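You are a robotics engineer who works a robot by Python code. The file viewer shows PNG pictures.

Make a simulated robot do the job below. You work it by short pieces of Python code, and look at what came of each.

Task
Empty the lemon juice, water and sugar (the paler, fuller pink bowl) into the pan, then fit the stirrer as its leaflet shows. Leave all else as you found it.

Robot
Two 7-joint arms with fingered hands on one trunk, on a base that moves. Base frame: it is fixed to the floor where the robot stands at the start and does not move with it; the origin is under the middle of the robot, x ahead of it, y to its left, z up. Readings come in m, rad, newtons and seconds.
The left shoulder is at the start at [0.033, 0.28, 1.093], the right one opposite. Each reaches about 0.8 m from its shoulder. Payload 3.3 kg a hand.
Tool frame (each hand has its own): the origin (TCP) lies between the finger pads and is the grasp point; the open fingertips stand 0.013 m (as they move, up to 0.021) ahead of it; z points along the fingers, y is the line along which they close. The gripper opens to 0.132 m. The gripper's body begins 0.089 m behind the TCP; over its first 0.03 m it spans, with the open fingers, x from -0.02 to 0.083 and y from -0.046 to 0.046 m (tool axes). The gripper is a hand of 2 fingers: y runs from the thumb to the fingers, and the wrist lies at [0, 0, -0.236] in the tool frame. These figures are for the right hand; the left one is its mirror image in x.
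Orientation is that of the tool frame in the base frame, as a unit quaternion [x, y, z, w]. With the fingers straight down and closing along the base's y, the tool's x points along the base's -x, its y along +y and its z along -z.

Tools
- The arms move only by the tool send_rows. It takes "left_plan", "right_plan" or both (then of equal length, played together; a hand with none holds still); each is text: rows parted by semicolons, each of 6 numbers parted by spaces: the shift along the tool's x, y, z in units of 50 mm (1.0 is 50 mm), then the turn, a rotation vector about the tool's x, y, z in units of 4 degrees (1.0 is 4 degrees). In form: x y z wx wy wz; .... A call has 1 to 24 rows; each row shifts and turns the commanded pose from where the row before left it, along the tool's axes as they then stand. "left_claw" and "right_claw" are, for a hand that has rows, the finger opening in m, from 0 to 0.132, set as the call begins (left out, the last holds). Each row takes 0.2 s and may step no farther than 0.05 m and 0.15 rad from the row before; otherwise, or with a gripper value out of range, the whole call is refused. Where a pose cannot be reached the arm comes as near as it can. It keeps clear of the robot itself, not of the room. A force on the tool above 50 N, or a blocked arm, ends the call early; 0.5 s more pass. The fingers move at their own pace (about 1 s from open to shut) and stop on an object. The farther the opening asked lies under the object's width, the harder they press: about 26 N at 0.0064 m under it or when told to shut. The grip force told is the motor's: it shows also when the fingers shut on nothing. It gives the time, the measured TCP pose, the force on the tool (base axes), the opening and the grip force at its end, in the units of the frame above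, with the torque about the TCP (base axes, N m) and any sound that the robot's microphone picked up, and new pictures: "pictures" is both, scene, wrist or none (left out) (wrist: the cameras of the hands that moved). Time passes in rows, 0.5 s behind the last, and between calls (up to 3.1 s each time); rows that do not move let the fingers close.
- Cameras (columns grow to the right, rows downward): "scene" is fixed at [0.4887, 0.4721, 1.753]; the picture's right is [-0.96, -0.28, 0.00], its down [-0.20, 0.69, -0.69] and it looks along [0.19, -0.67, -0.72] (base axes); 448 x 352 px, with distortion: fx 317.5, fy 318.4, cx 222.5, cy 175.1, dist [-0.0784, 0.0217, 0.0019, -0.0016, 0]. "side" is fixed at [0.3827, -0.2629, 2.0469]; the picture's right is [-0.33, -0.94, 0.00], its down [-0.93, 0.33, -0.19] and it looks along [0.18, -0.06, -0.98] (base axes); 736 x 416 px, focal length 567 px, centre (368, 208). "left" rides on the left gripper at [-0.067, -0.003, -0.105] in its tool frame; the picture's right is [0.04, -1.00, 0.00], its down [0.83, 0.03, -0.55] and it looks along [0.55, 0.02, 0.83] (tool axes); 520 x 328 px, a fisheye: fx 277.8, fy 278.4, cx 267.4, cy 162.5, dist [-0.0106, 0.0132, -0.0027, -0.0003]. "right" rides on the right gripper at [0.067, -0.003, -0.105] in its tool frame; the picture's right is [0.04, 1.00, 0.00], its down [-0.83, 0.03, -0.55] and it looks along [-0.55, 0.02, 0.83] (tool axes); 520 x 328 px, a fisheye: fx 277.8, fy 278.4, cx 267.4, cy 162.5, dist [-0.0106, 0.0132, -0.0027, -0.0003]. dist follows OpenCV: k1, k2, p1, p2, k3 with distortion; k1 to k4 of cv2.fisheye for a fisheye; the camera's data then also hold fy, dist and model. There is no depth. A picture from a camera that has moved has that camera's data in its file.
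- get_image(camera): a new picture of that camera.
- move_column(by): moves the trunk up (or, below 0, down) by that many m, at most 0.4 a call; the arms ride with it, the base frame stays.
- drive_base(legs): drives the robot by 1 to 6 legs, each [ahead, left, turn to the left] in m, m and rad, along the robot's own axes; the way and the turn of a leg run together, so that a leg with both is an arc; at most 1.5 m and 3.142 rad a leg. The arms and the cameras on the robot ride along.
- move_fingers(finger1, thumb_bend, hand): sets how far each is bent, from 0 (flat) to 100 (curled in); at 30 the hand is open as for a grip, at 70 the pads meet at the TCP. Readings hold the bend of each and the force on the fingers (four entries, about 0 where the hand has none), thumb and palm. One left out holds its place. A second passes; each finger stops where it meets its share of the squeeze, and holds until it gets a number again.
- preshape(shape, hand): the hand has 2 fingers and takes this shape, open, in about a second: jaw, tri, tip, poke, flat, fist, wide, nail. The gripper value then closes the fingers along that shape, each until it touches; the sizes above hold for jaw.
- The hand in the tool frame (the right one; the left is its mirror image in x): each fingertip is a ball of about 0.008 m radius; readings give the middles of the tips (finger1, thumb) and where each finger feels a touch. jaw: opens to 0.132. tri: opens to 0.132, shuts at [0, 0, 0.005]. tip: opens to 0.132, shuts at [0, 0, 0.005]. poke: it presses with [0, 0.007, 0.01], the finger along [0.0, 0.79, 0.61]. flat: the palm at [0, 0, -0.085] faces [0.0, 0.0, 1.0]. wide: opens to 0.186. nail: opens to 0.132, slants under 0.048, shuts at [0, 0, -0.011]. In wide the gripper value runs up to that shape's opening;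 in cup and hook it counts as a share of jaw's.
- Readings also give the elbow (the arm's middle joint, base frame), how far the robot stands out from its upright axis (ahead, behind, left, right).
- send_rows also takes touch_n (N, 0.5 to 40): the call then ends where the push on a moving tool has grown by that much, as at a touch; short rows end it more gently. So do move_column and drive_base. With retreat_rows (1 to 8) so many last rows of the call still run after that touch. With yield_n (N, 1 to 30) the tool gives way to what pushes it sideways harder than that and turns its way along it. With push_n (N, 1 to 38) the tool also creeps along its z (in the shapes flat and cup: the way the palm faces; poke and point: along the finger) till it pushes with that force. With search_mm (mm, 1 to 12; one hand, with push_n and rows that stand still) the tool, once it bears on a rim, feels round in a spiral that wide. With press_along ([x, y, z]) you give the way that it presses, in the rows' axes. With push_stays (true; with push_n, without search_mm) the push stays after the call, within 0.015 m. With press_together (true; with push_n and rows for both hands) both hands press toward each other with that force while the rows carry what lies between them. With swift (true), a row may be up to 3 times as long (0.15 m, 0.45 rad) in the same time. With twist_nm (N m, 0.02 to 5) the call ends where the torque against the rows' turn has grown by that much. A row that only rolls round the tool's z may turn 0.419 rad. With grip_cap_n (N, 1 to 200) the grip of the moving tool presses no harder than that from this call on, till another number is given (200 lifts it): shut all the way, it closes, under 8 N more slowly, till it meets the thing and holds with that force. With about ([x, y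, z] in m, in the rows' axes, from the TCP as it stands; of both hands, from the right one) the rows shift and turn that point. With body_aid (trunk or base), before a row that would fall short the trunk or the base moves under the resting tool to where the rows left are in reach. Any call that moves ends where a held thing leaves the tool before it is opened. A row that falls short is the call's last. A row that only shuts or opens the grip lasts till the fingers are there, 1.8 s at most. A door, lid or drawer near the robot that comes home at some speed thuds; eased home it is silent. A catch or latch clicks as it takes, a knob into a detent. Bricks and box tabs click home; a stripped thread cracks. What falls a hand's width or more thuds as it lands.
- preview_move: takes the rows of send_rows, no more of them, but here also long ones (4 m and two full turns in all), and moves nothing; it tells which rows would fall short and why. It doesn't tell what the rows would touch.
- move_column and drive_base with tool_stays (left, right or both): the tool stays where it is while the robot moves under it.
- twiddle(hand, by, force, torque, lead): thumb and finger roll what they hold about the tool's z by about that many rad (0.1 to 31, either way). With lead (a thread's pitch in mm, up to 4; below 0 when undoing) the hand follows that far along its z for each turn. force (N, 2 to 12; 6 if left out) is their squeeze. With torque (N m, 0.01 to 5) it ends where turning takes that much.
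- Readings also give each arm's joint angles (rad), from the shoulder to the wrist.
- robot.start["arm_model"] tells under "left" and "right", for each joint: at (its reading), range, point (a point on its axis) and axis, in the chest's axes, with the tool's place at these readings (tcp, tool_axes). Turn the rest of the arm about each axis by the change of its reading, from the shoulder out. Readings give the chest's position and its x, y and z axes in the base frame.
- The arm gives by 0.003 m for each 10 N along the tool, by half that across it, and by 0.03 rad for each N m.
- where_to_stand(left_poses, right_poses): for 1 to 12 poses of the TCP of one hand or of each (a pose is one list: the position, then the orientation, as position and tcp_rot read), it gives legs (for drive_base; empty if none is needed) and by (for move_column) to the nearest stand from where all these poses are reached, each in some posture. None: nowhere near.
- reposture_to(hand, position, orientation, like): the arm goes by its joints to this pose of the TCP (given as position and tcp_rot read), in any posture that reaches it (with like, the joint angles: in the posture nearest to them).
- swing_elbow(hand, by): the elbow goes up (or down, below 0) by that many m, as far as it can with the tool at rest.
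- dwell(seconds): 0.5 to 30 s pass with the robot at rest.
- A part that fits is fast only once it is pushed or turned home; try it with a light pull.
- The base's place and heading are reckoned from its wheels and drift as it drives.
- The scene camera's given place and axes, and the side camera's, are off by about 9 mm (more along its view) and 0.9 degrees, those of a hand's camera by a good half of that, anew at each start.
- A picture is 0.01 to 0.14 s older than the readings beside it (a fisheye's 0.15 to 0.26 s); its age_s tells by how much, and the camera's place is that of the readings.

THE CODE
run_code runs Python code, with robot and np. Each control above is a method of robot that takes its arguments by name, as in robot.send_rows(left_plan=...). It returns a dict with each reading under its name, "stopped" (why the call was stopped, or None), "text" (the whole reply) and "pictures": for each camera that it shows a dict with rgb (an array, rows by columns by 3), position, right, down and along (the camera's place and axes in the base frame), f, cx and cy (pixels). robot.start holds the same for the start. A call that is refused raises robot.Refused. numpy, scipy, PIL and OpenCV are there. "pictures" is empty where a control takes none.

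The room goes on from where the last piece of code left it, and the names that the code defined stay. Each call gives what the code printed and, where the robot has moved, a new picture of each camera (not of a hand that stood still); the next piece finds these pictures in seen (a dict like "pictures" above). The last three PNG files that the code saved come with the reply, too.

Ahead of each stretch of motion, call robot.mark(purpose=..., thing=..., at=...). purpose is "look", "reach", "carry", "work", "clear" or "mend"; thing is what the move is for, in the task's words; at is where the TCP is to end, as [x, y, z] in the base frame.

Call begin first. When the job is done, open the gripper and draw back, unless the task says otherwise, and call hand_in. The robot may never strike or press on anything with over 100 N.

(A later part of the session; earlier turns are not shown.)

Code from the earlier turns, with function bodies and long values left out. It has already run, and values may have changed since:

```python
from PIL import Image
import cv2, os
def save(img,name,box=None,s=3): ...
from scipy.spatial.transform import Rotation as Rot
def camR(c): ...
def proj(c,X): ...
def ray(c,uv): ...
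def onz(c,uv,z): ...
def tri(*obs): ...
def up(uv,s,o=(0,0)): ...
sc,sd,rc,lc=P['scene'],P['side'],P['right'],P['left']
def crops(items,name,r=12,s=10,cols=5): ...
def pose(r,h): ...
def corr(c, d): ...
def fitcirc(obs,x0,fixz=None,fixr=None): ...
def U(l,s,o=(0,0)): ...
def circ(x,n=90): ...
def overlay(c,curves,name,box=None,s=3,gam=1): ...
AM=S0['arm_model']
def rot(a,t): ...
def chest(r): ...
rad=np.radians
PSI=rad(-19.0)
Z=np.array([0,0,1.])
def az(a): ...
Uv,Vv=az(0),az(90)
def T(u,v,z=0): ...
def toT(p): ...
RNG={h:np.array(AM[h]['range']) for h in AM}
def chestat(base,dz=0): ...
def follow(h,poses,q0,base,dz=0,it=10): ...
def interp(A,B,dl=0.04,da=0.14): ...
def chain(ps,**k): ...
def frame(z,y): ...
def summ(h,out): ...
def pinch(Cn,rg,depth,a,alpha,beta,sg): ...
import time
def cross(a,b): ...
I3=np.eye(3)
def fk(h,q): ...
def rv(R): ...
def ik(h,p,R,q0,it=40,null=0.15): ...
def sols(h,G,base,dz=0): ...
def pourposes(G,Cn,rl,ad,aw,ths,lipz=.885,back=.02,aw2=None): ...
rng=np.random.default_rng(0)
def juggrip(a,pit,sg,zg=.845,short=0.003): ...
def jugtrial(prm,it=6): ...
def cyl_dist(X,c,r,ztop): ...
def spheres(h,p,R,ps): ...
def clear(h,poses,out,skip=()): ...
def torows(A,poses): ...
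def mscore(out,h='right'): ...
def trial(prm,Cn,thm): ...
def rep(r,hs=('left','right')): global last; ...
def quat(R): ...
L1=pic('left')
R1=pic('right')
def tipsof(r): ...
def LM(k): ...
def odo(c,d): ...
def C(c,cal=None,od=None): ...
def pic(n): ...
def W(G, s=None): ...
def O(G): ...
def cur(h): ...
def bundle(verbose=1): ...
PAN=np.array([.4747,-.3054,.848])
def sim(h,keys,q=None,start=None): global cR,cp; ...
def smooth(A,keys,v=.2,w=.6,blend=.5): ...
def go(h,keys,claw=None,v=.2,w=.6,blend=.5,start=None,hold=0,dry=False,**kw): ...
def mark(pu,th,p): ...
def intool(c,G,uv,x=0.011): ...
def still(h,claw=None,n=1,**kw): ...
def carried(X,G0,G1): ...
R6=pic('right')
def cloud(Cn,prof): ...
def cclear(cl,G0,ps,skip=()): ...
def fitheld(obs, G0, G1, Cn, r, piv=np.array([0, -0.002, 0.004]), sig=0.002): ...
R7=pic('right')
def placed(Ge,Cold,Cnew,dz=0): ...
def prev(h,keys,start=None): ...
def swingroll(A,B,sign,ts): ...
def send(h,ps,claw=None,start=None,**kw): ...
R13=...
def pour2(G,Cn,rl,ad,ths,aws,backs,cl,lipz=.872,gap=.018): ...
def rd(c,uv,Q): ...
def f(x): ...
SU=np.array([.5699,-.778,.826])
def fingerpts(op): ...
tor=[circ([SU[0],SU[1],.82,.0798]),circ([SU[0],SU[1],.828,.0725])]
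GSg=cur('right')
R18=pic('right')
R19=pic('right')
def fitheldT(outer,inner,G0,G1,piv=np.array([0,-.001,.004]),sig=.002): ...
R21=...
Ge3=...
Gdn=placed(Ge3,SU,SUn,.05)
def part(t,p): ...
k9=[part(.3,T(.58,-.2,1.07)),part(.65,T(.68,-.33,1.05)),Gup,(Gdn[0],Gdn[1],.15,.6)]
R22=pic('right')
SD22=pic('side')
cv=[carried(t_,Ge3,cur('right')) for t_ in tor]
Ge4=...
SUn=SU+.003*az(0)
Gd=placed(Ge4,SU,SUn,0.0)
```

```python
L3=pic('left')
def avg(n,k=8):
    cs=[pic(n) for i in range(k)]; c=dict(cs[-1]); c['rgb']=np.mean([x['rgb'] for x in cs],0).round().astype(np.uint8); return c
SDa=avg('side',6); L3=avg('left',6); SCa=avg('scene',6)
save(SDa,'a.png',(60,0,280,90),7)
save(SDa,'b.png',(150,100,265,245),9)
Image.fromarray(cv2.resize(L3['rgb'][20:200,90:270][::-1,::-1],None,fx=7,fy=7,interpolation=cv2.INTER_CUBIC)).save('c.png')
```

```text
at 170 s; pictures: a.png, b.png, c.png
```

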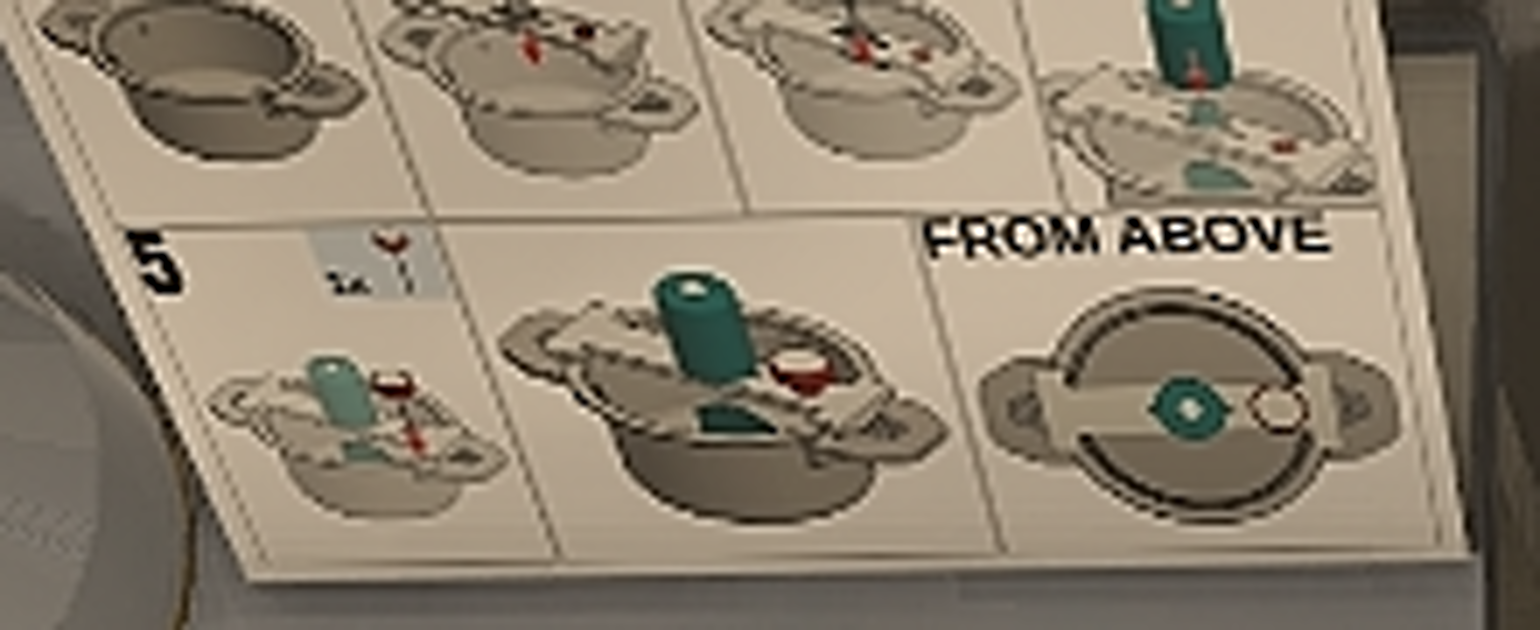

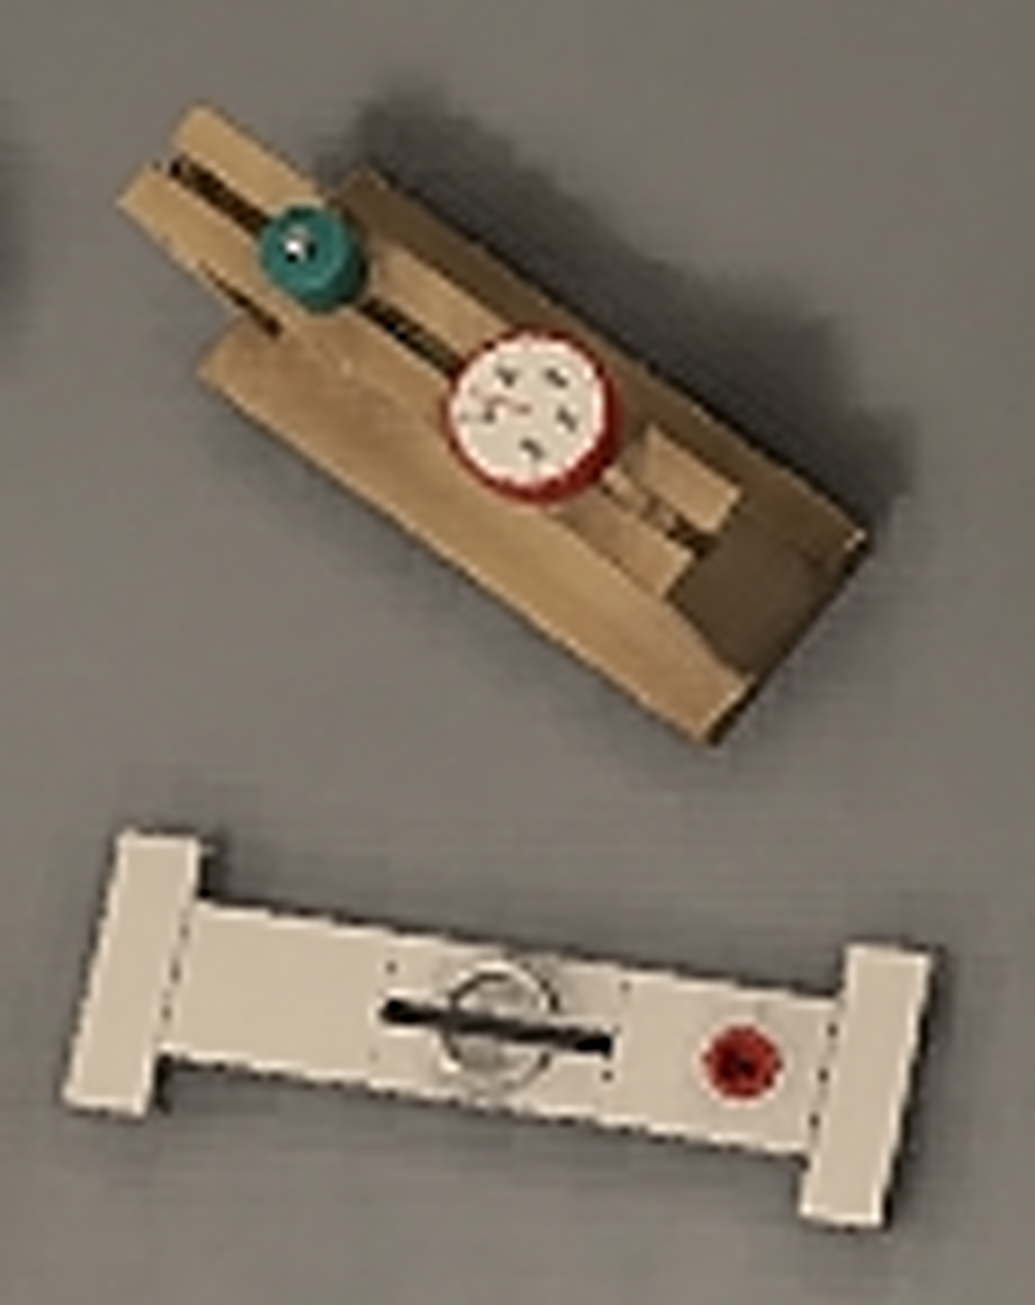

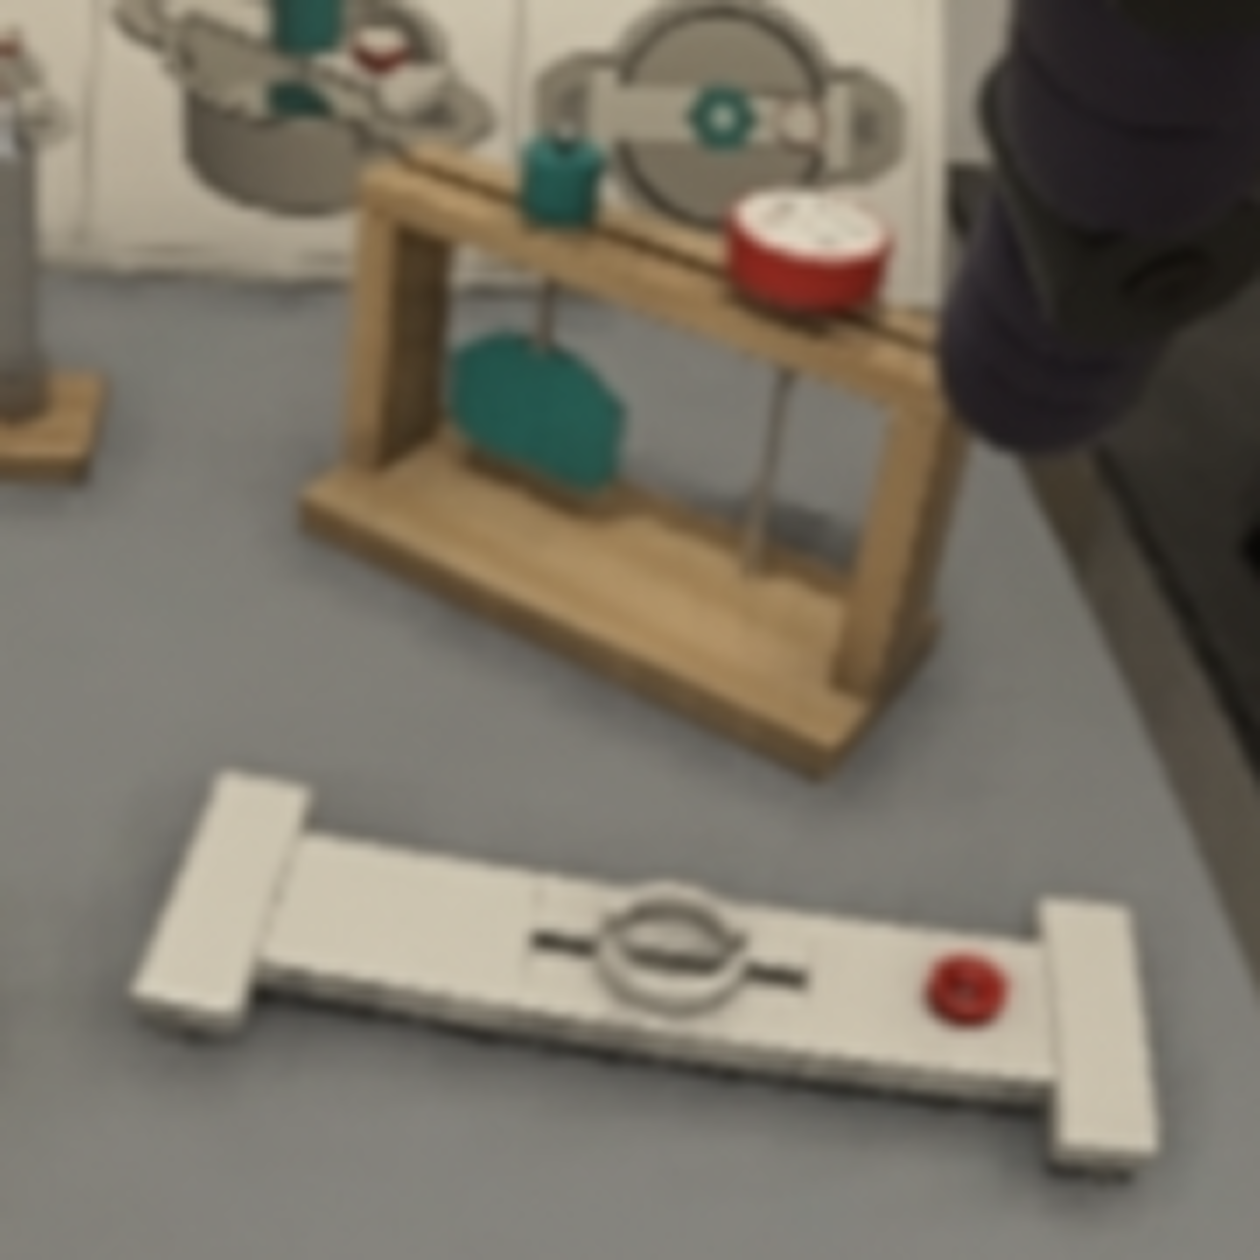

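```python
def view(c,X,r=35,s=6,rot90=0):
    uv=proj(C(c),X)[0]; x0=int(uv[0])-r; y0=int(uv[1])-r
    pad=cv2.copyMakeBorder(c['rgb'],200,200,200,200,cv2.BORDER_CONSTANT)
    t=cv2.resize(pad[y0+200:y0+200+2*r,x0+200:x0+200+2*r],None,fx=s,fy=s,interpolation=cv2.INTER_CUBIC); return np.rot90(t,rot90)
BC=np.array([.71,.014,.776])
Image.fromarray(np.vstack([np.hstack([view(R7,BC,35,7,1),view(R21,BC,35,7,1),view(rc,BC,35,7,2)]),np.hstack([view(R18,BC,35,7,2),view(R19,BC,35,7,1),view(R6,BC,35,7,2)])])).save('a.png')
Image.fromarray(cv2.resize(np.rot90(R7['rgb'][0:300,0:150],1).copy(),None,fx=5,fy=5,interpolation=cv2.INTER_CUBIC)).save('b.png')
save(R13,'c.png',(150,0,390,110),6)
```

```text
at 170 s; pictures: a.png, b.png, c.png
```

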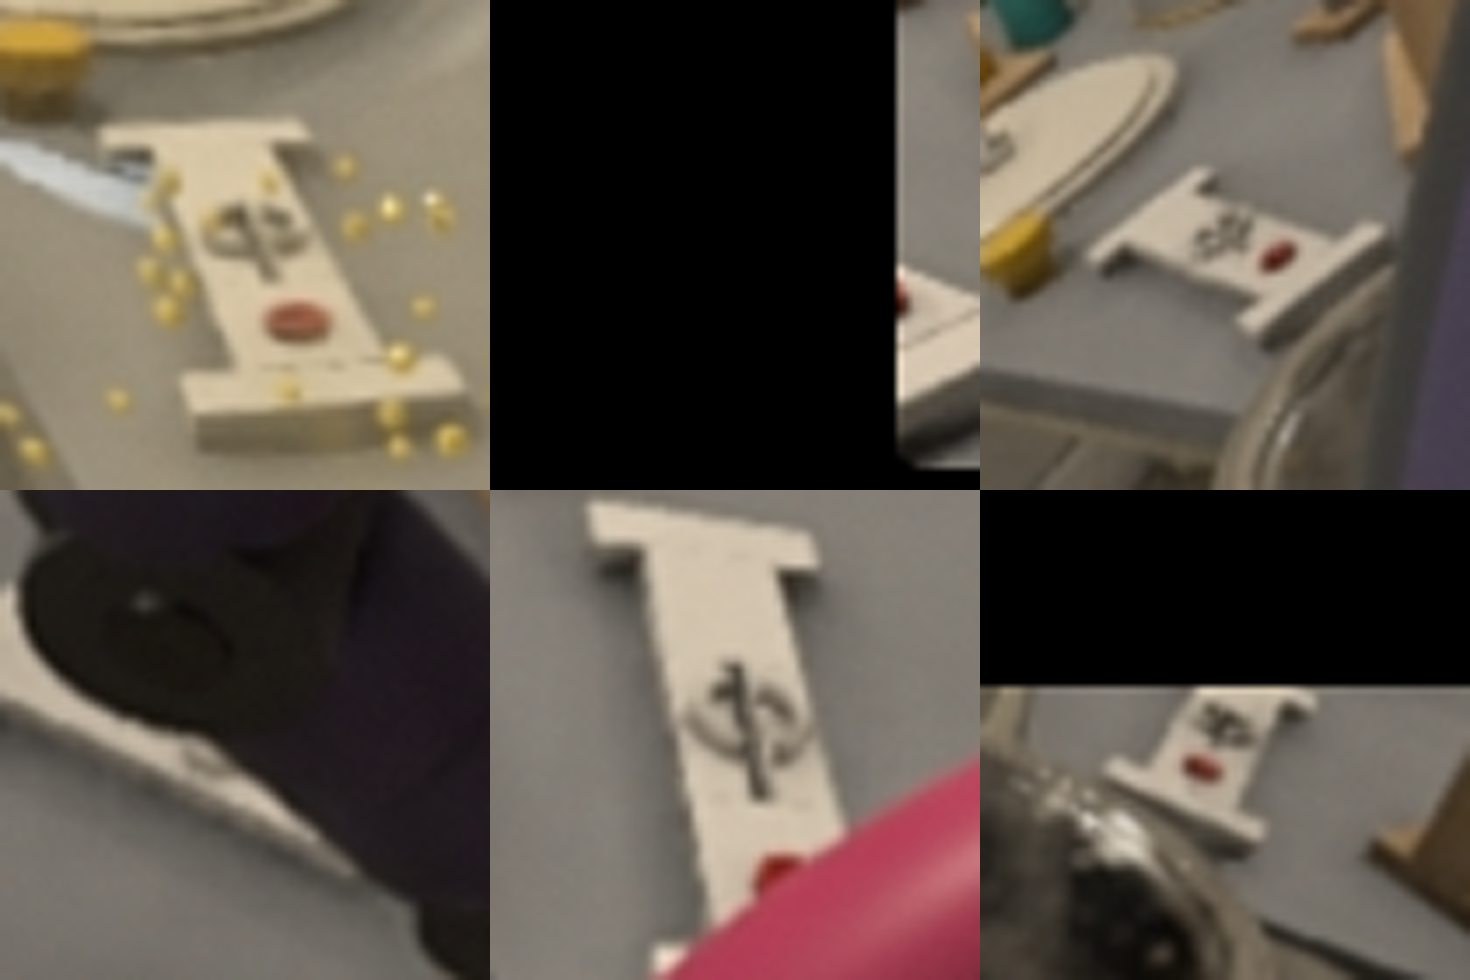

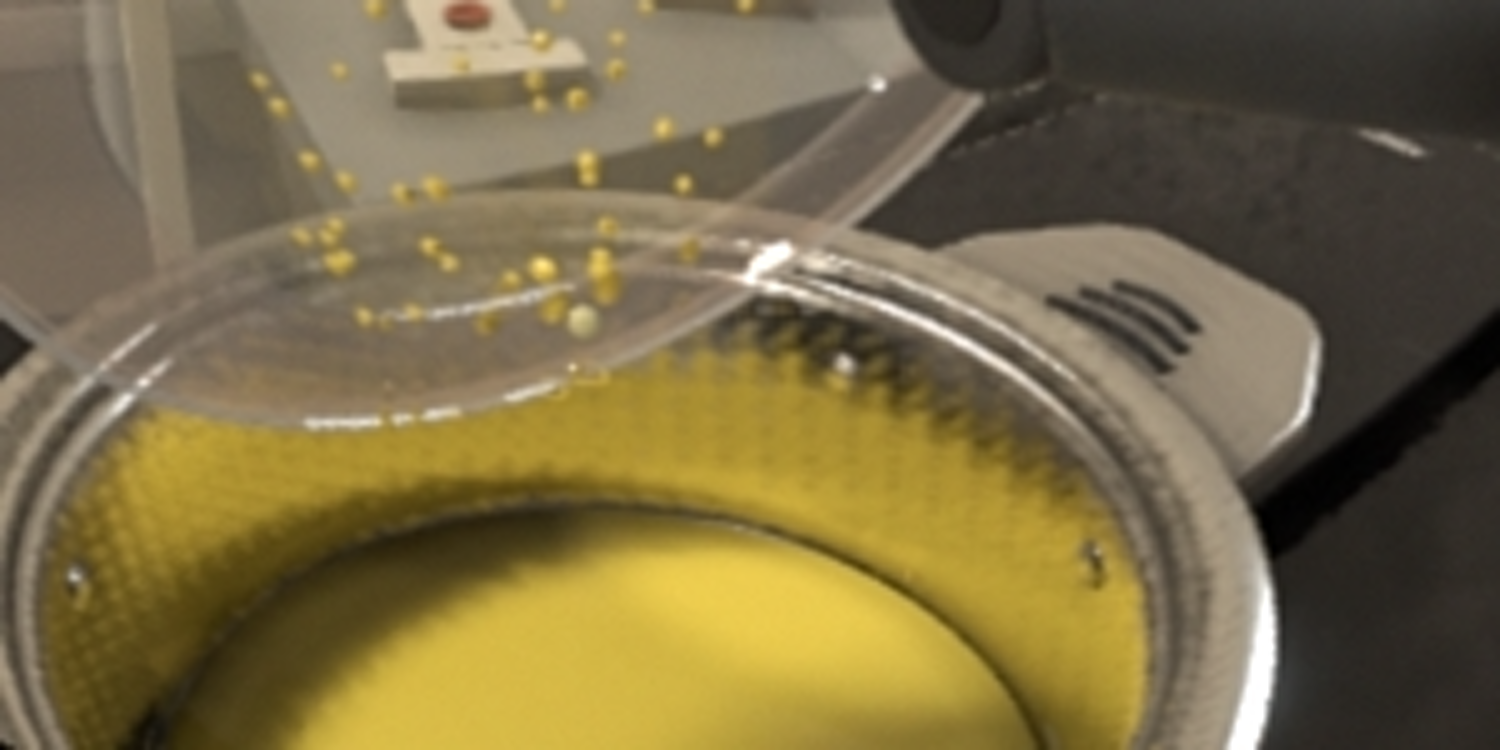

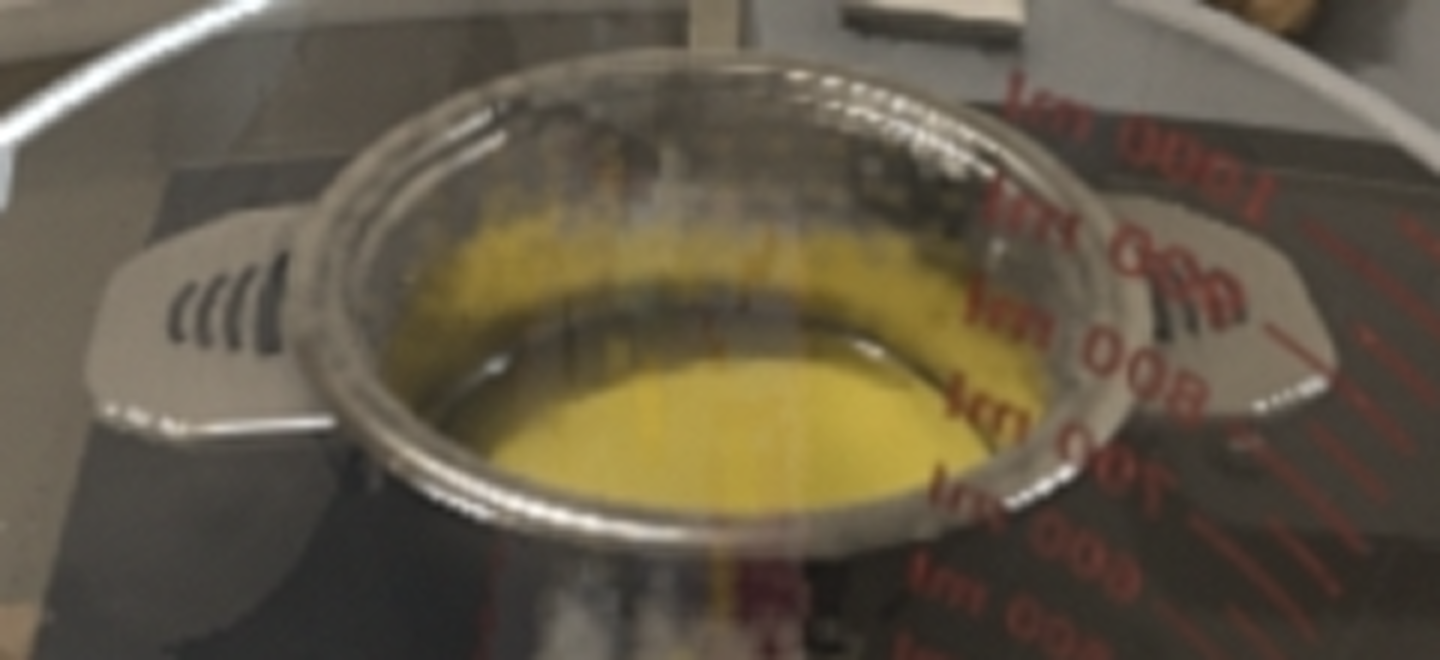

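```python
print('counter far corner',[toT(tri((C(L1),up((1008,598),3)),(C(R1),up((1373,942),3)),(C(R18),up((1315,900),3)),(C(R19),up((1168,337),3)))[0])])
for z in (.85,.9): print(z,[toT(onz(C(L1),up(q,3),z)).round(3) for q in [(1008,598),(1300,385),(1560,180)]])
print('grey NL',toT(onz(C(L1),up((1308,327),3),.758)),'leg',toT(onz(C(sd),(66,262),0)),toT(onz(C(R18),up((1322,268),3),0)))
mt=tri((C(L1),up((968,513),3)),(C(R18),up((1400,826),3)),(C(R19),up((1187,220),3)),(C(R7),up((684,270),3))); print('motor top',toT(mt[0]),mt[1])
print('sandwich',[toT(onz(C(L1),up(q,3),.80)).round(3) for q in [(975,460),(1060,470),(1125,478),(1040,390)]])
for k in ['redhole','dial','padtop','brA','brB','brC','brD','yknob','pin','domeknob']: print(k,toT(LM(k)))
save(lc,'a.png',None,2); Image.fromarray(np.rot90(cv2.resize(R19['rgb'][0:200,260:460],None,fx=5,fy=5,interpolation=cv2.INTER_CUBIC),1).copy()).save('b.png')
```

```text
counter far corner [array([1.1934, 1.0369, 0.787 ])]
0.85 [array([1.06 , 0.953, 0.85 ]), array([0.556, 0.942, 0.85 ]), array([0.291, 0.951, 0.85 ])]
0.9 [array([0.924, 0.869, 0.9  ]), array([0.501, 0.859, 0.9  ]), array([0.279, 0.867, 0.9  ])]
grey NL [0.5775 1.0225 0.758 ] leg [0.6333 0.963  0.    ] [0.6184 0.9621 0.    ]
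motor top [0.8814 0.8068 0.827 ] [array([-0.2, -0.5]), array([ 1.2, -0.3]), array([-0.4,  0.4]), array([0.3, 0.5])]
sandwich [array([0.825, 0.79 , 0.8  ]), array([0.822, 0.885, 0.8  ]), array([0.819, 0.967, 0.8  ]), array([0.698, 0.786, 0.8  ])]
redhole [0.6563 0.1806 0.7784]
dial [0.7965 0.2112 0.8853]
padtop [0.8374 0.2668 0.8868]
brA [0.6842 0.1338 0.7761]
brB [0.6128 0.1458 0.7766]
brC [0.6491 0.3543 0.7739]
brD [0.7206 0.3427 0.7754]
yknob [0.6407 0.4115 0.7901]
pin [0.7121 0.576  0.7991]
domeknob [0.9994 0.6578 0.8693]
at 170 s; pictures: a.png, b.png
```

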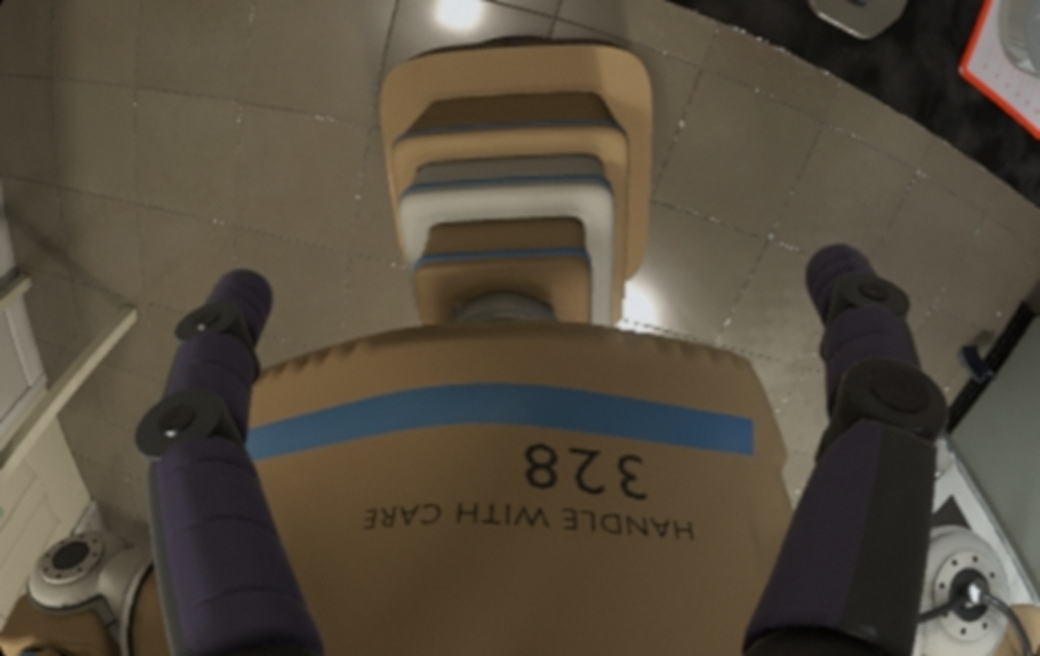

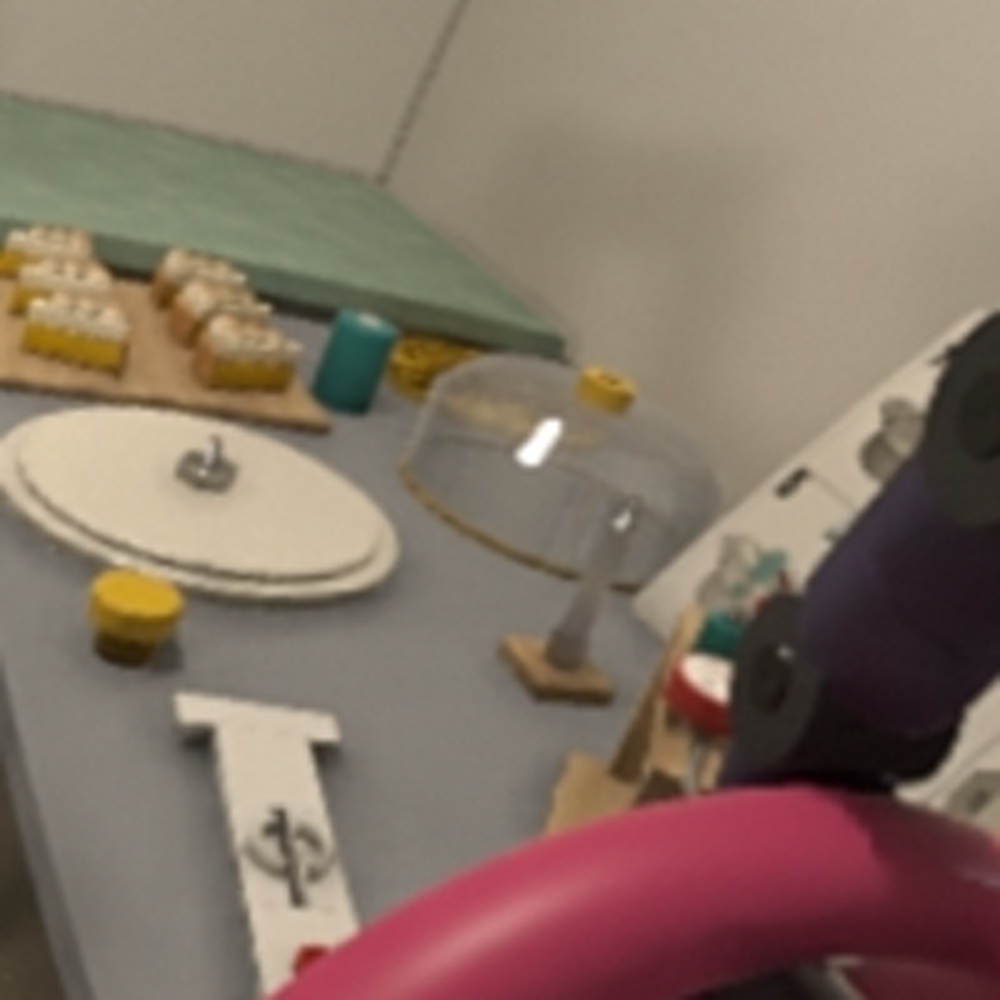

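```python
def down(p,xaz,tilt=0):
    x=az(xaz); z=-Z*np.cos(rad(tilt))-x*np.sin(rad(tilt)); return (np.array(p,float),frame(z,az(xaz-90)))
print(down([0,0,0],180)[1]@np.array([1,0,0]),az(180))
def chestat(base,zc):
    pit=np.interp(zc,[1.093,1.292],[.0653,.0093]); xo=np.interp(zc,[1.093,1.292],[.0147,.004])
    Rb=rot(Z,base[2]); return np.array([base[0],base[1],0])+Rb@np.array([xo,0,zc]),Rb@rot([0,1,0],pit)
def Pn(z,u=0): return np.array([PAN[0],PAN[1],z])+u*Uv
def seqs(tm,lean,t1=8):
    return {'bridge':[down(T(.667,.244,.86),260),down(T(.667,.244,.777),260),down(T(.667,.244,.92),260),down(Pn(.92),182),down(Pn(.86),182)],
    'paddle':[down(T(.837,.267,.95),234,t1),down(T(.837,.267,.88),234,t1),down(T(.837,.267,1.0),234,t1),down(Pn(1.0),182,t1),down(Pn(.87),182,t1)],
    'motor':[down(T(.83,.76,.9),226,tm),down(T(.881,.807,.81),226,tm),down(T(.85,.77,.95),226,tm),down(T(.75,.3,1.02),170,tm),down(Pn(.98),lean,tm),down(Pn(.90),lean,tm)],
    'thermo':[down(T(.797,.211,.95),234,t1),down(T(.797,.211,.88),234,t1),down(T(.797,.211,1.0),234,t1),down(Pn(1.0,-.064),182,t1),down(Pn(.87,-.064),182,t1)]}
def evalstand(bu,bv,bh,zc,tm,lean,which=('bridge','paddle','motor','thermo')):
    base=list(T(bu,bv)[:2])+[PSI+rad(bh)]; c,Rc=chestat(base,zc); o={}
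    for k,ks in seqs(tm,lean).items():
        if k not in which: continue
        best=(-9,None)
        for s in ([1.5,.5,-1.5,1.5,-1,0,-1],[.9,1.,-.5,1.2,-.8,-.5,-1]):
            q,e=ik('right',(ks[0][0]-c)@Rc,Rc.T@ks[0][1],s,30)
            if e>.003: sc_=-e; out=None
            else: out=follow('right',chain(ks,dl=.08,da=.25),q,base,zc,it=7); sc_=mscore(out)
            if sc_>best[0]: best=(sc_,out)
            if sc_>0: break
        o[k]=round(best[0],3)
    return o
t=time.time()
for st in [(.34,.62,20),(.35,.62,12),(.35,.66,10),(.33,.44,15),(.31,.40,10),(.34,.52,15)]:
    for zc in [1.1,1.2,1.3]:
        print(st,zc,evalstand(*st,zc,40,110))
print(time.time()-t)
```

```text
[-0.9455  0.3256  0.    ] [-0.9455  0.3256  0.    ]
(0.34, 0.62, 20) 1.1 {'bridge': np.float64(0.018), 'paddle': np.float64(-0.022), 'motor': np.float64(-0.424), 'thermo': np.float64(-0.088)}
(0.34, 0.62, 20) 1.2 {'bridge': np.float64(0.031), 'paddle': np.float64(-0.448), 'motor': np.float64(-0.35), 'thermo': np.float64(0.136)}
(0.34, 0.62, 20) 1.3 {'bridge': np.float64(-0.057), 'paddle': np.float64(-0.041), 'motor': np.float64(-0.049), 'thermo': np.float64(-0.021)}
(0.35, 0.62, 12) 1.1 {'bridge': np.float64(0.052), 'paddle': np.float64(-0.291), 'motor': np.float64(-0.378), 'thermo': np.float64(-0.014)}
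(0.35, 0.62, 12) 1.2 {'bridge': np.float64(-0.327), 'paddle': np.float64(-0.204), 'motor': np.float64(-0.382), 'thermo': np.float64(-0.248)}
(0.35, 0.62, 12) 1.3 {'bridge': np.float64(0.123), 'paddle': np.float64(0.02), 'motor': np.float64(-0.037), 'thermo': np.float64(0.02)}
(0.35, 0.66, 10) 1.1 {'bridge': np.float64(0.111), 'paddle': np.float64(-0.298), 'motor': np.float64(-0.413), 'thermo': np.float64(-0.018)}
(0.35, 0.66, 10) 1.2 {'bridge': np.float64(-0.019), 'paddle': np.float64(-0.196), 'motor': np.float64(-0.139), 'thermo': np.float64(-0.171)}
(0.35, 0.66, 10) 1.3 {'bridge': np.float64(-0.026), 'paddle': np.float64(-0.011), 'motor': np.float64(-0.015), 'thermo': np.float64(-0.028)}
(0.33, 0.44, 15) 1.1 {'bridge': np.float64(-0.248), 'paddle': np.float64(-0.261), 'motor': np.float64(-0.095), 'thermo': np.float64(-0.351)}
(0.33, 0.44, 15) 1.2 {'bridge': np.float64(-0.299), 'paddle': np.float64(-0.332), 'motor': np.float64(-0.097), 'thermo': np.float64(-0.371)}
(0.33, 0.44, 15) 1.3 {'bridge': np.float64(0.061), 'paddle': np.float64(0.028), 'motor': np.float64(-0.062), 'thermo': np.float64(0.031)}
(0.31, 0.4, 10) 1.1 {'bridge': np.float64(-0.174), 'paddle': np.float64(-0.192), 'motor': np.float64(-0.192), 'thermo': np.float64(-0.216)}
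(0.31, 0.4, 10) 1.2 {'bridge': np.float64(-0.263), 'paddle': np.float64(-0.222), 'motor': np.float64(-0.093), 'thermo': np.float64(-0.327)}
(0.31, 0.4, 10) 1.3 {'bridge': np.float64(0.116), 'paddle': np.float64(0.021), 'motor': np.float64(-0.237), 'thermo': np.float64(0.039)}
(0.34, 0.52, 15) 1.1 {'bridge': np.float64(-0.01), 'paddle': np.float64(-0.333), 'motor': np.float64(-0.302), 'thermo': np.float64(-0.503)}
(0.34, 0.52, 15) 1.2 {'bridge': np.float64(-0.304), 'paddle': np.float64(-0.377), 'motor': np.float64(-0.193), 'thermo': np.float64(-0.484)}
(0.34, 0.52, 15) 1.3 {'bridge': np.float64(0.073), 'paddle': np.float64(0.023), 'motor': np.float64(-0.105), 'thermo': np.float64(0.032)}
8.223105192184448
at 170 s; pictures: none, as the robot has not moved
```

```python
def Rv(ax,t):
    t=np.asarray(t); K=np.array([[0,-ax[2],ax[1]],[ax[2],0,-ax[0]],[-ax[1],ax[0],0.]])
    return I3+np.sin(t)[...,None,None]*K+(1-np.cos(t))[...,None,None]*(K@K)
Z0={h:fk(h,np.zeros(7)) for h in AM}
g6=np.linspace(-2,2,41); g7=np.linspace(-3,3,101)
_pre={}
for h in AM:
    sgn=-1 if h=='right' else 1; M=np.einsum('aij,bjk->abik',Rv([0,0,sgn],-g7),Rv([0,-1,0],-g6)); _pre[h]=M
def allik(h,p,R):
    sgn=-1 if h=='right' else 1; p0,R0,P0,_=Z0[h]; Rt=R@R0.T; Wp=p-R[:,2]*.2365; S=P0[1]
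    e1=np.array([-.0285,.291]); e2=np.array([.028,.198]); l1=np.hypot(*e1); l2=np.hypot(*e2)  # (x,z): elbow->shoulder, j5->elbow
    def ev(R5):
        v=S-(Wp+R5[...,2]*.0707); v5=np.einsum('...ji,...j->...i',R5,v); d2=(v**2).sum(-1)
        c=(d2-l1**2-l2**2)/(2*l1*l2); ang=np.arccos(np.clip(c,-1,1)); q4=ang+np.arctan2(e2[0],e2[1])-np.arctan2(e1[0],e1[1])
        x=e2[0]+e1[0]*np.cos(q4)+e1[1]*np.sin(q4); z=e2[1]-e1[0]*np.sin(q4)+e1[1]*np.cos(q4)
        return np.where(np.abs(c)<=1,v5[...,0]-x,np.nan),q4,v5,z
    f=ev(Rt@_pre[h])[0]; i,j=np.where(f[:,:-1]*f[:,1:]<0)
    if not len(i): return np.zeros((0,7))
    q6=g6[j]+(g6[1]-g6[0])*f[i,j]/(f[i,j]-f[i,j+1]); q7=g7[i]
    R5=Rt@Rv([0,0,sgn],-q7)@Rv([0,-1,0],-q6); _,q4,v5,z=ev(R5)
    q5=sgn*np.arctan2(v5[:,1]*np.sign(z),v5[:,2]*np.sign(z))
    R3=R5@Rv([sgn,0,0],-q5)@Rv([0,-1,0],-q4); e=Rot.from_matrix(R3).as_euler('YXZ'); o=[]
    for a,b,c in [e.T,(e[:,0]+np.pi,np.pi-e[:,1],e[:,2]+np.pi)]:
        wr=lambda x,m:(x-m+np.pi)%(2*np.pi)-np.pi+m
        o.append(np.stack([wr(-a,.9),wr(sgn*b,1.08),wr(sgn*c,0),q4,q5,q6,q7],1))
    Q=np.vstack(o); return Q[marg(h,Q)>0]
def marg(h,Q):
    lo,hi=RNG[h].T; m=np.minimum(Q-lo,hi-Q); m[:,3]=np.minimum((Q[:,3]-.24)*.6,hi[3]-Q[:,3]); return np.nan_to_num(m.min(1),nan=-1)
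import warnings; warnings.filterwarnings('ignore')
qt=np.array([1.2,.8,-1.3,1.4,-.6,.3,-.6])
for h in AM:
    p,R,_,_=fk(h,qt); t=time.time(); Q=allik(h,p,R); print(h,len(Q),Q[np.abs(Q-qt).max(1).argmin()],time.time()-t)
def dp(h,ps,c,Rc,q0=None,step=.55):
    val=None; hist=[]
    for p,R in ps:
        Q=allik(h,(p-c)@Rc,Rc.T@R)
        if not len(Q): return -1,None
        m=marg(h,Q)
        if val is None:
            if q0 is not None: m=np.where(np.abs(Q-q0).max(1)<step,m,-.5)
            val=m; hist.append((Q,None))
        else:
            D=np.abs(Q[:,None]-hist[-1][0][None]).max(2); V=np.where(D<step,val[None]-1e-3*D,-.5); b=V.argmax(1); val=np.minimum(V.max(1),m); hist.append((Q,b))
    i=val.argmax(); best=val[i]; path=[]
    for Q,b in hist[::-1]:
        path.append(Q[i]); 
        if b is not None: i=b[i]
    return best,np.array(path[::-1])
def evalstand(bu,bv,bh,zc,tm,lean,t1=8,which=('bridge','paddle','motor','thermo')):
    base=list(T(bu,bv)[:2])+[PSI+rad(bh)]; c,Rc=chestat(base,zc)
    return {k:round(float(dp('right',[ks[0]]+chain(ks,dl=.06,da=.2),c,Rc)[0]),2) for k,ks in seqs(tm,lean,t1).items() if k in which}
t=time.time()
for st in [(.34,.62,20),(.35,.62,12),(.35,.66,10),(.33,.44,15),(.31,.40,10),(.34,.52,15)]:
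    for zc in [1.1,1.2,1.3,1.38]:
        print(st,zc,evalstand(*st,zc,40,110))
print(time.time()-t)
```

```text
left 28 [ 1.1992  0.7996 -1.2967  1.3984 -0.5968  0.3018 -0.6   ] 0.0071184635162353516
right 28 [ 1.2067  0.8016 -1.3076  1.398  -0.599   0.3    -0.6   ] 0.003534555435180664
(0.34, 0.62, 20) 1.1 {'bridge': -1.0, 'paddle': 0.13, 'motor': -1.0, 'thermo': 0.06}
(0.34, 0.62, 20) 1.2 {'bridge': -1.0, 'paddle': 0.26, 'motor': -1.0, 'thermo': 0.18}
(0.34, 0.62, 20) 1.3 {'bridge': 0.15, 'paddle': -0.5, 'motor': -1.0, 'thermo': -0.5}
(0.34, 0.62, 20) 1.38 {'bridge': -1.0, 'paddle': -1.0, 'motor': -1.0, 'thermo': -1.0}
(0.35, 0.62, 12) 1.1 {'bridge': -1.0, 'paddle': 0.18, 'motor': -1.0, 'thermo': 0.14}
(0.35, 0.62, 12) 1.2 {'bridge': -0.5, 'paddle': 0.27, 'motor': -1.0, 'thermo': 0.27}
(0.35, 0.62, 12) 1.3 {'bridge': -0.5, 'paddle': 0.22, 'motor': -1.0, 'thermo': 0.01}
(0.35, 0.62, 12) 1.38 {'bridge': -1.0, 'paddle': -1.0, 'motor': -1.0, 'thermo': -1.0}
(0.35, 0.66, 10) 1.1 {'bridge': 0.16, 'paddle': 0.16, 'motor': -1.0, 'thermo': 0.19}
(0.35, 0.66, 10) 1.2 {'bridge': 0.19, 'paddle': 0.24, 'motor': -1.0, 'thermo': 0.34}
(0.35, 0.66, 10) 1.3 {'bridge': -1.0, 'paddle': -1.0, 'motor': -1.0, 'thermo': -1.0}
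(0.35, 0.66, 10) 1.38 {'bridge': -1.0, 'paddle': -1.0, 'motor': -1.0, 'thermo': -1.0}
(0.33, 0.44, 15) 1.1 {'bridge': -1.0, 'paddle': 0.07, 'motor': -1.0, 'thermo': 0.11}
(0.33, 0.44, 15) 1.2 {'bridge': -1.0, 'paddle': -1.0, 'motor': -1.0, 'thermo': -1.0}
(0.33, 0.44, 15) 1.3 {'bridge': -1.0, 'paddle': 0.08, 'motor': -1.0, 'thermo': -1.0}
(0.33, 0.44, 15) 1.38 {'bridge': 0.08, 'paddle': 0.12, 'motor': -1.0, 'thermo': 0.16}
(0.31, 0.4, 10) 1.1 {'bridge': -1.0, 'paddle': 0.01, 'motor': -1.0, 'thermo': 0.03}
(0.31, 0.4, 10) 1.2 {'bridge': -1.0, 'paddle': 0.02, 'motor': -1.0, 'thermo': -1.0}
(0.31, 0.4, 10) 1.3 {'bridge': -0.5, 'paddle': 0.02, 'motor': -1.0, 'thermo': -1.0}
(0.31, 0.4, 10) 1.38 {'bridge': 0.08, 'paddle': 0.03, 'motor': -1.0, 'thermo': 0.04}
(0.34, 0.52, 15) 1.1 {'bridge': -1.0, 'paddle': 0.07, 'motor': -1.0, 'thermo': -0.0}
(0.34, 0.52, 15) 1.2 {'bridge': -1.0, 'paddle': 0.21, 'motor': -1.0, 'thermo': 0.15}
(0.34, 0.52, 15) 1.3 {'bridge': 0.05, 'paddle': 0.22, 'motor': -1.0, 'thermo': 0.3}
(0.34, 0.52, 15) 1.38 {'bridge': 0.08, 'paddle': 0.34, 'motor': -1.0, 'thermo': 0.32}
4.271734952926636
at 170 s; pictures: none, as the robot has not moved
```

```python
def baseclear(bu,bv,bh):
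    Rb=rot(Z,rad(bh))[:2,:2]; b=np.array([bu,bv])
    def sd_(P_,hx,hy,r):
        q=np.abs((np.atleast_2d(P_)-b)@Rb)-np.array([hx-r,hy-r]); return (np.linalg.norm(np.maximum(q,0),axis=1)+np.minimum(q.max(1),0)-r).min()
    legs=np.array([[.43,-.005],[.62,.147],[.625,.963]])
    edge=np.array([[.368,v] for v in np.arange(-.6,.07,.03)]+[[u,.062] for u in np.arange(.368,.6,.03)]+[[.58,v] for v in np.arange(.1,1.05,.03)])
    cnt=np.array([[u,1.03] for u in np.arange(-.3,.6,.03)])
    return min(sd_(legs,.28,.25,.05)-.03,sd_(edge,.18,.15,.02),sd_(cnt,.28,.25,.05))
def down(p,xaz,tilt=0,h='right'):
    x=az(xaz); z=-Z*np.cos(rad(tilt))-x*np.sin(rad(tilt)); return (np.array(p,float),frame(z,az(xaz-90 if h=='right' else xaz+90)))
def seqs(h,tb,t1,tm,ma,lean):
    d=lambda *a:down(*a,h=h)
    return {'bridge':[d(T(.667,.244,.85),260,tb),d(T(.667,.244,.777),260,tb),d(T(.667,.244,.90),260,tb),d(Pn(.91),182,tb),d(Pn(.86),182,tb)],
    'paddle':[d(T(.837,.267,.88),234,t1),d(T(.837,.267,.99),234,t1),d(Pn(.99),182,t1),d(Pn(.87),182,t1)],
    'motor':[d(T(.881,.807,.812),ma,tm),d(T(.86,.78,.92),ma,tm),d(T(.84,.35,1.02),(ma+lean)/2,tm),d(Pn(.97),lean,tm),d(Pn(.90),lean,tm)],
    'mpick':[d(T(.881,.807,.812),ma,tm),d(T(.86,.78,.92),ma,tm)],'mput':[d(Pn(.97),lean,tm),d(Pn(.90),lean,tm)],
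    'thermo':[d(T(.797,.211,.88),234,t1),d(T(.797,.211,.99),234,t1),d(Pn(.99,-.064),182,t1),d(Pn(.87,-.064),182,t1)]}
def evalstand(h,st,zc,prm,which,early=True):
    base=list(T(*st[:2])[:2])+[PSI+rad(st[2])]; c,Rc=chestat(base,zc); o={}; S_=seqs(h,*prm)
    for k in which:
        o[k]=round(float(dp(h,[S_[k][0]]+chain(S_[k],dl=.07,da=.22),c,Rc)[0]),2)
        if early and o[k]<0: break
    return o
for h in ['right','left']:
    res=[]; t=time.time()
    while time.time()-t<25:
        st=[rng.uniform(.1,.38),rng.uniform(.1,.7) if h=='right' else rng.uniform(-.1,.45),rng.uniform(-20,45) if h=='right' else rng.uniform(-70,0)]
        if baseclear(*st)<.025: continue
        zc=rng.uniform(1.1,1.4); prm=[rng.choice([0,10,20]),rng.choice([0,8,15]),40,226,110]
        o=evalstand(h,st,zc,prm,['paddle','bridge','thermo'])
        if len(o)==3: res.append((min(o.values()),st,zc,prm,o))
    res.sort(key=lambda r:-r[0]); print(h,len(res))
    for r_ in res[:12]: print(np.round(r_[1],2),round(r_[2],2),r_[3][:2],r_[4])
```

```text
right 93
[ 0.25  0.46 17.99] 1.3 [np.int64(20), np.int64(8)] {'paddle': 0.29, 'bridge': 0.32, 'thermo': 0.32}
[ 0.24  0.46 27.66] 1.33 [np.int64(10), np.int64(0)] {'paddle': 0.39, 'bridge': 0.28, 'thermo': 0.4}
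[ 0.14  0.44 33.73] 1.19 [np.int64(10), np.int64(8)] {'paddle': 0.25, 'bridge': 0.33, 'thermo': 0.25}
[ 0.24  0.55 17.76] 1.28 [np.int64(0), np.int64(15)] {'paddle': 0.33, 'bridge': 0.24, 'thermo': 0.31}
[ 0.19  0.47 33.46] 1.29 [np.int64(0), np.int64(8)] {'paddle': 0.32, 'bridge': 0.36, 'thermo': 0.23}
[ 0.25  0.56 15.79] 1.3 [np.int64(10), np.int64(0)] {'paddle': 0.22, 'bridge': 0.31, 'thermo': 0.39}
[ 0.21  0.42 24.53] 1.23 [np.int64(20), np.int64(15)] {'paddle': 0.33, 'bridge': 0.21, 'thermo': 0.21}
[ 0.24  0.47 22.75] 1.3 [np.int64(20), np.int64(8)] {'paddle': 0.36, 'bridge': 0.21, 'thermo': 0.38}
[ 0.24  0.39 23.18] 1.34 [np.int64(20), np.int64(15)] {'paddle': 0.27, 'bridge': 0.33, 'thermo': 0.21}
[ 0.21  0.44 33.71] 1.39 [np.int64(20), np.int64(0)] {'paddle': 0.2, 'bridge': 0.22, 'thermo': 0.43}
[ 0.14  0.35 41.18] 1.19 [np.int64(10), np.int64(8)] {'paddle': 0.26, 'bridge': 0.2, 'thermo': 0.19}
[ 0.19  0.6  25.97] 1.17 [np.int64(20), np.int64(8)] {'paddle': 0.19, 'bridge': 0.39, 'thermo': 0.34}
left 1
[  0.1    0.23 -65.29] 1.15 [np.int64(0), np.int64(0)] {'paddle': 0.06, 'bridge': 0.09, 'thermo': -0.5}
at 170 s; pictures: none, as the robot has not moved
```

```python
res=[]; t=time.time()
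while time.time()-t<30:
    st=[rng.uniform(.25,.38),rng.uniform(.55,.75),rng.uniform(0,45)]
    if baseclear(*st)<.02: continue
    zc=rng.uniform(1.1,1.33); prm=[10,5,rng.choice([25,30,35,40,45]),rng.uniform(205,235),rng.uniform(85,120)]
    o=evalstand('right',st,zc,prm,['mpick','mput','motor','thermo','paddle','bridge'])
    if o['mpick']>0: res.append((o['mpick'],st,zc,prm,o))
print(len(res))
for tm in [25,30,35,40,45]:
    rr=sorted([r_ for r_ in res if r_[3][2]==tm],key=lambda r:-min(r[4].get(k,-2) for k in ['mpick','mput','motor']))
    for r_ in rr[:4]: print(np.round(r_[1],2),round(r_[2],2),np.round(r_[3][2:]),r_[4],round(baseclear(*r_[1]),3))
for zc in [1.2,1.25,1.3]:
  for st in [(.23,.5,25),(.26,.56,20)]:
    print(st,zc,evalstand('right',st,zc,[10,5,35,226,115],['bridge','paddle','mput','thermo'],False))
```

```text
366
[ 0.27  0.63 41.76] 1.3 [ 25. 234.  94.] {'mpick': 0.39, 'mput': 0.45, 'motor': 0.06, 'thermo': -1.0} 0.052
[ 0.27  0.63 44.36] 1.21 [ 25. 225. 109.] {'mpick': 0.49, 'mput': 0.26, 'motor': -0.5} 0.051
[ 0.29  0.66 30.85] 1.1 [ 25. 226.  91.] {'mpick': 0.45, 'mput': 0.26, 'motor': -0.5} 0.031
[ 0.32  0.67 14.82] 1.15 [ 25. 233.  95.] {'mpick': 0.27, 'mput': 0.48, 'motor': -0.5} 0.048
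[ 0.27  0.66 37.53] 1.29 [ 30. 231. 119.] {'mpick': 0.43, 'mput': 0.37, 'motor': 0.05, 'thermo': -1.0} 0.025
[ 0.31  0.68 23.47] 1.23 [ 30. 217. 119.] {'mpick': 0.49, 'mput': 0.35, 'motor': -0.5} 0.021
[ 0.31  0.67 11.06] 1.1 [ 30. 229. 116.] {'mpick': 0.22, 'mput': 0.4, 'motor': -0.5} 0.061
[ 0.27  0.66 27.64] 1.28 [ 30. 208.  90.] {'mpick': 0.24, 'mput': 0.56, 'motor': -0.5} 0.032
[ 0.28  0.67 28.39] 1.27 [ 35. 217. 106.] {'mpick': 0.42, 'mput': 0.59, 'motor': 0.04, 'thermo': -1.0} 0.026
[ 0.29  0.66 26.89] 1.27 [ 35. 230.  93.] {'mpick': 0.36, 'mput': 0.66, 'motor': 0.02, 'thermo': -1.0} 0.04
[0.31 0.73 2.92] 1.21 [ 35. 210. 113.] {'mpick': 0.15, 'mput': 0.53, 'motor': 0.01, 'thermo': -1.0} 0.022
[0.33 0.66 2.63] 1.1 [ 35. 234. 104.] {'mpick': 0.02, 'mput': 0.59, 'motor': -0.5} 0.041
[ 0.32  0.68 14.37] 1.29 [ 40. 209. 114.] {'mpick': 0.2, 'mput': 0.67, 'motor': 0.2, 'thermo': -1.0} 0.048
[ 0.32  0.72 10.28] 1.28 [ 40. 232. 119.] {'mpick': 0.29, 'mput': 0.55, 'motor': 0.1, 'thermo': -1.0} 0.023
[ 0.29  0.67 14.92] 1.13 [ 40. 224.  88.] {'mpick': 0.5, 'mput': 0.6, 'motor': -0.5} 0.06
[0.29 0.7  2.01] 1.14 [ 40. 226. 114.] {'mpick': 0.08, 'mput': 0.7, 'motor': -0.5} 0.05
[ 0.32  0.7  16.68] 1.31 [ 45. 227. 106.] {'mpick': 0.34, 'mput': 0.59, 'motor': 0.2, 'thermo': -1.0} 0.021
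[ 0.33  0.68 11.75] 1.29 [ 45. 214.  96.] {'mpick': 0.23, 'mput': 0.72, 'motor': 0.18, 'thermo': -1.0} 0.04
[ 0.31  0.67 17.71] 1.29 [ 45. 209.  93.] {'mpick': 0.3, 'mput': 0.72, 'motor': 0.16, 'thermo': -1.0} 0.049
[0.33 0.68 5.76] 1.25 [ 45. 212.  99.] {'mpick': 0.22, 'mput': 0.63, 'motor': 0.13, 'thermo': -1.0} 0.024
(0.23, 0.5, 25) 1.2 {'bridge': 0.28, 'paddle': 0.33, 'mput': 0.31, 'thermo': 0.26}
(0.26, 0.56, 20) 1.2 {'bridge': 0.28, 'paddle': 0.22, 'mput': 0.5, 'thermo': 0.24}
(0.23, 0.5, 25) 1.25 {'bridge': 0.28, 'paddle': 0.35, 'mput': 0.36, 'thermo': 0.3}
(0.26, 0.56, 20) 1.25 {'bridge': 0.31, 'paddle': 0.35, 'mput': 0.54, 'thermo': 0.26}
(0.23, 0.5, 25) 1.3 {'bridge': 0.28, 'paddle': 0.38, 'mput': 0.42, 'thermo': 0.38}
(0.26, 0.56, 20) 1.3 {'bridge': 0.35, 'paddle': 0.38, 'mput': 0.55, 'thermo': 0.37}
at 170 s; pictures: none, as the robot has not moved
```

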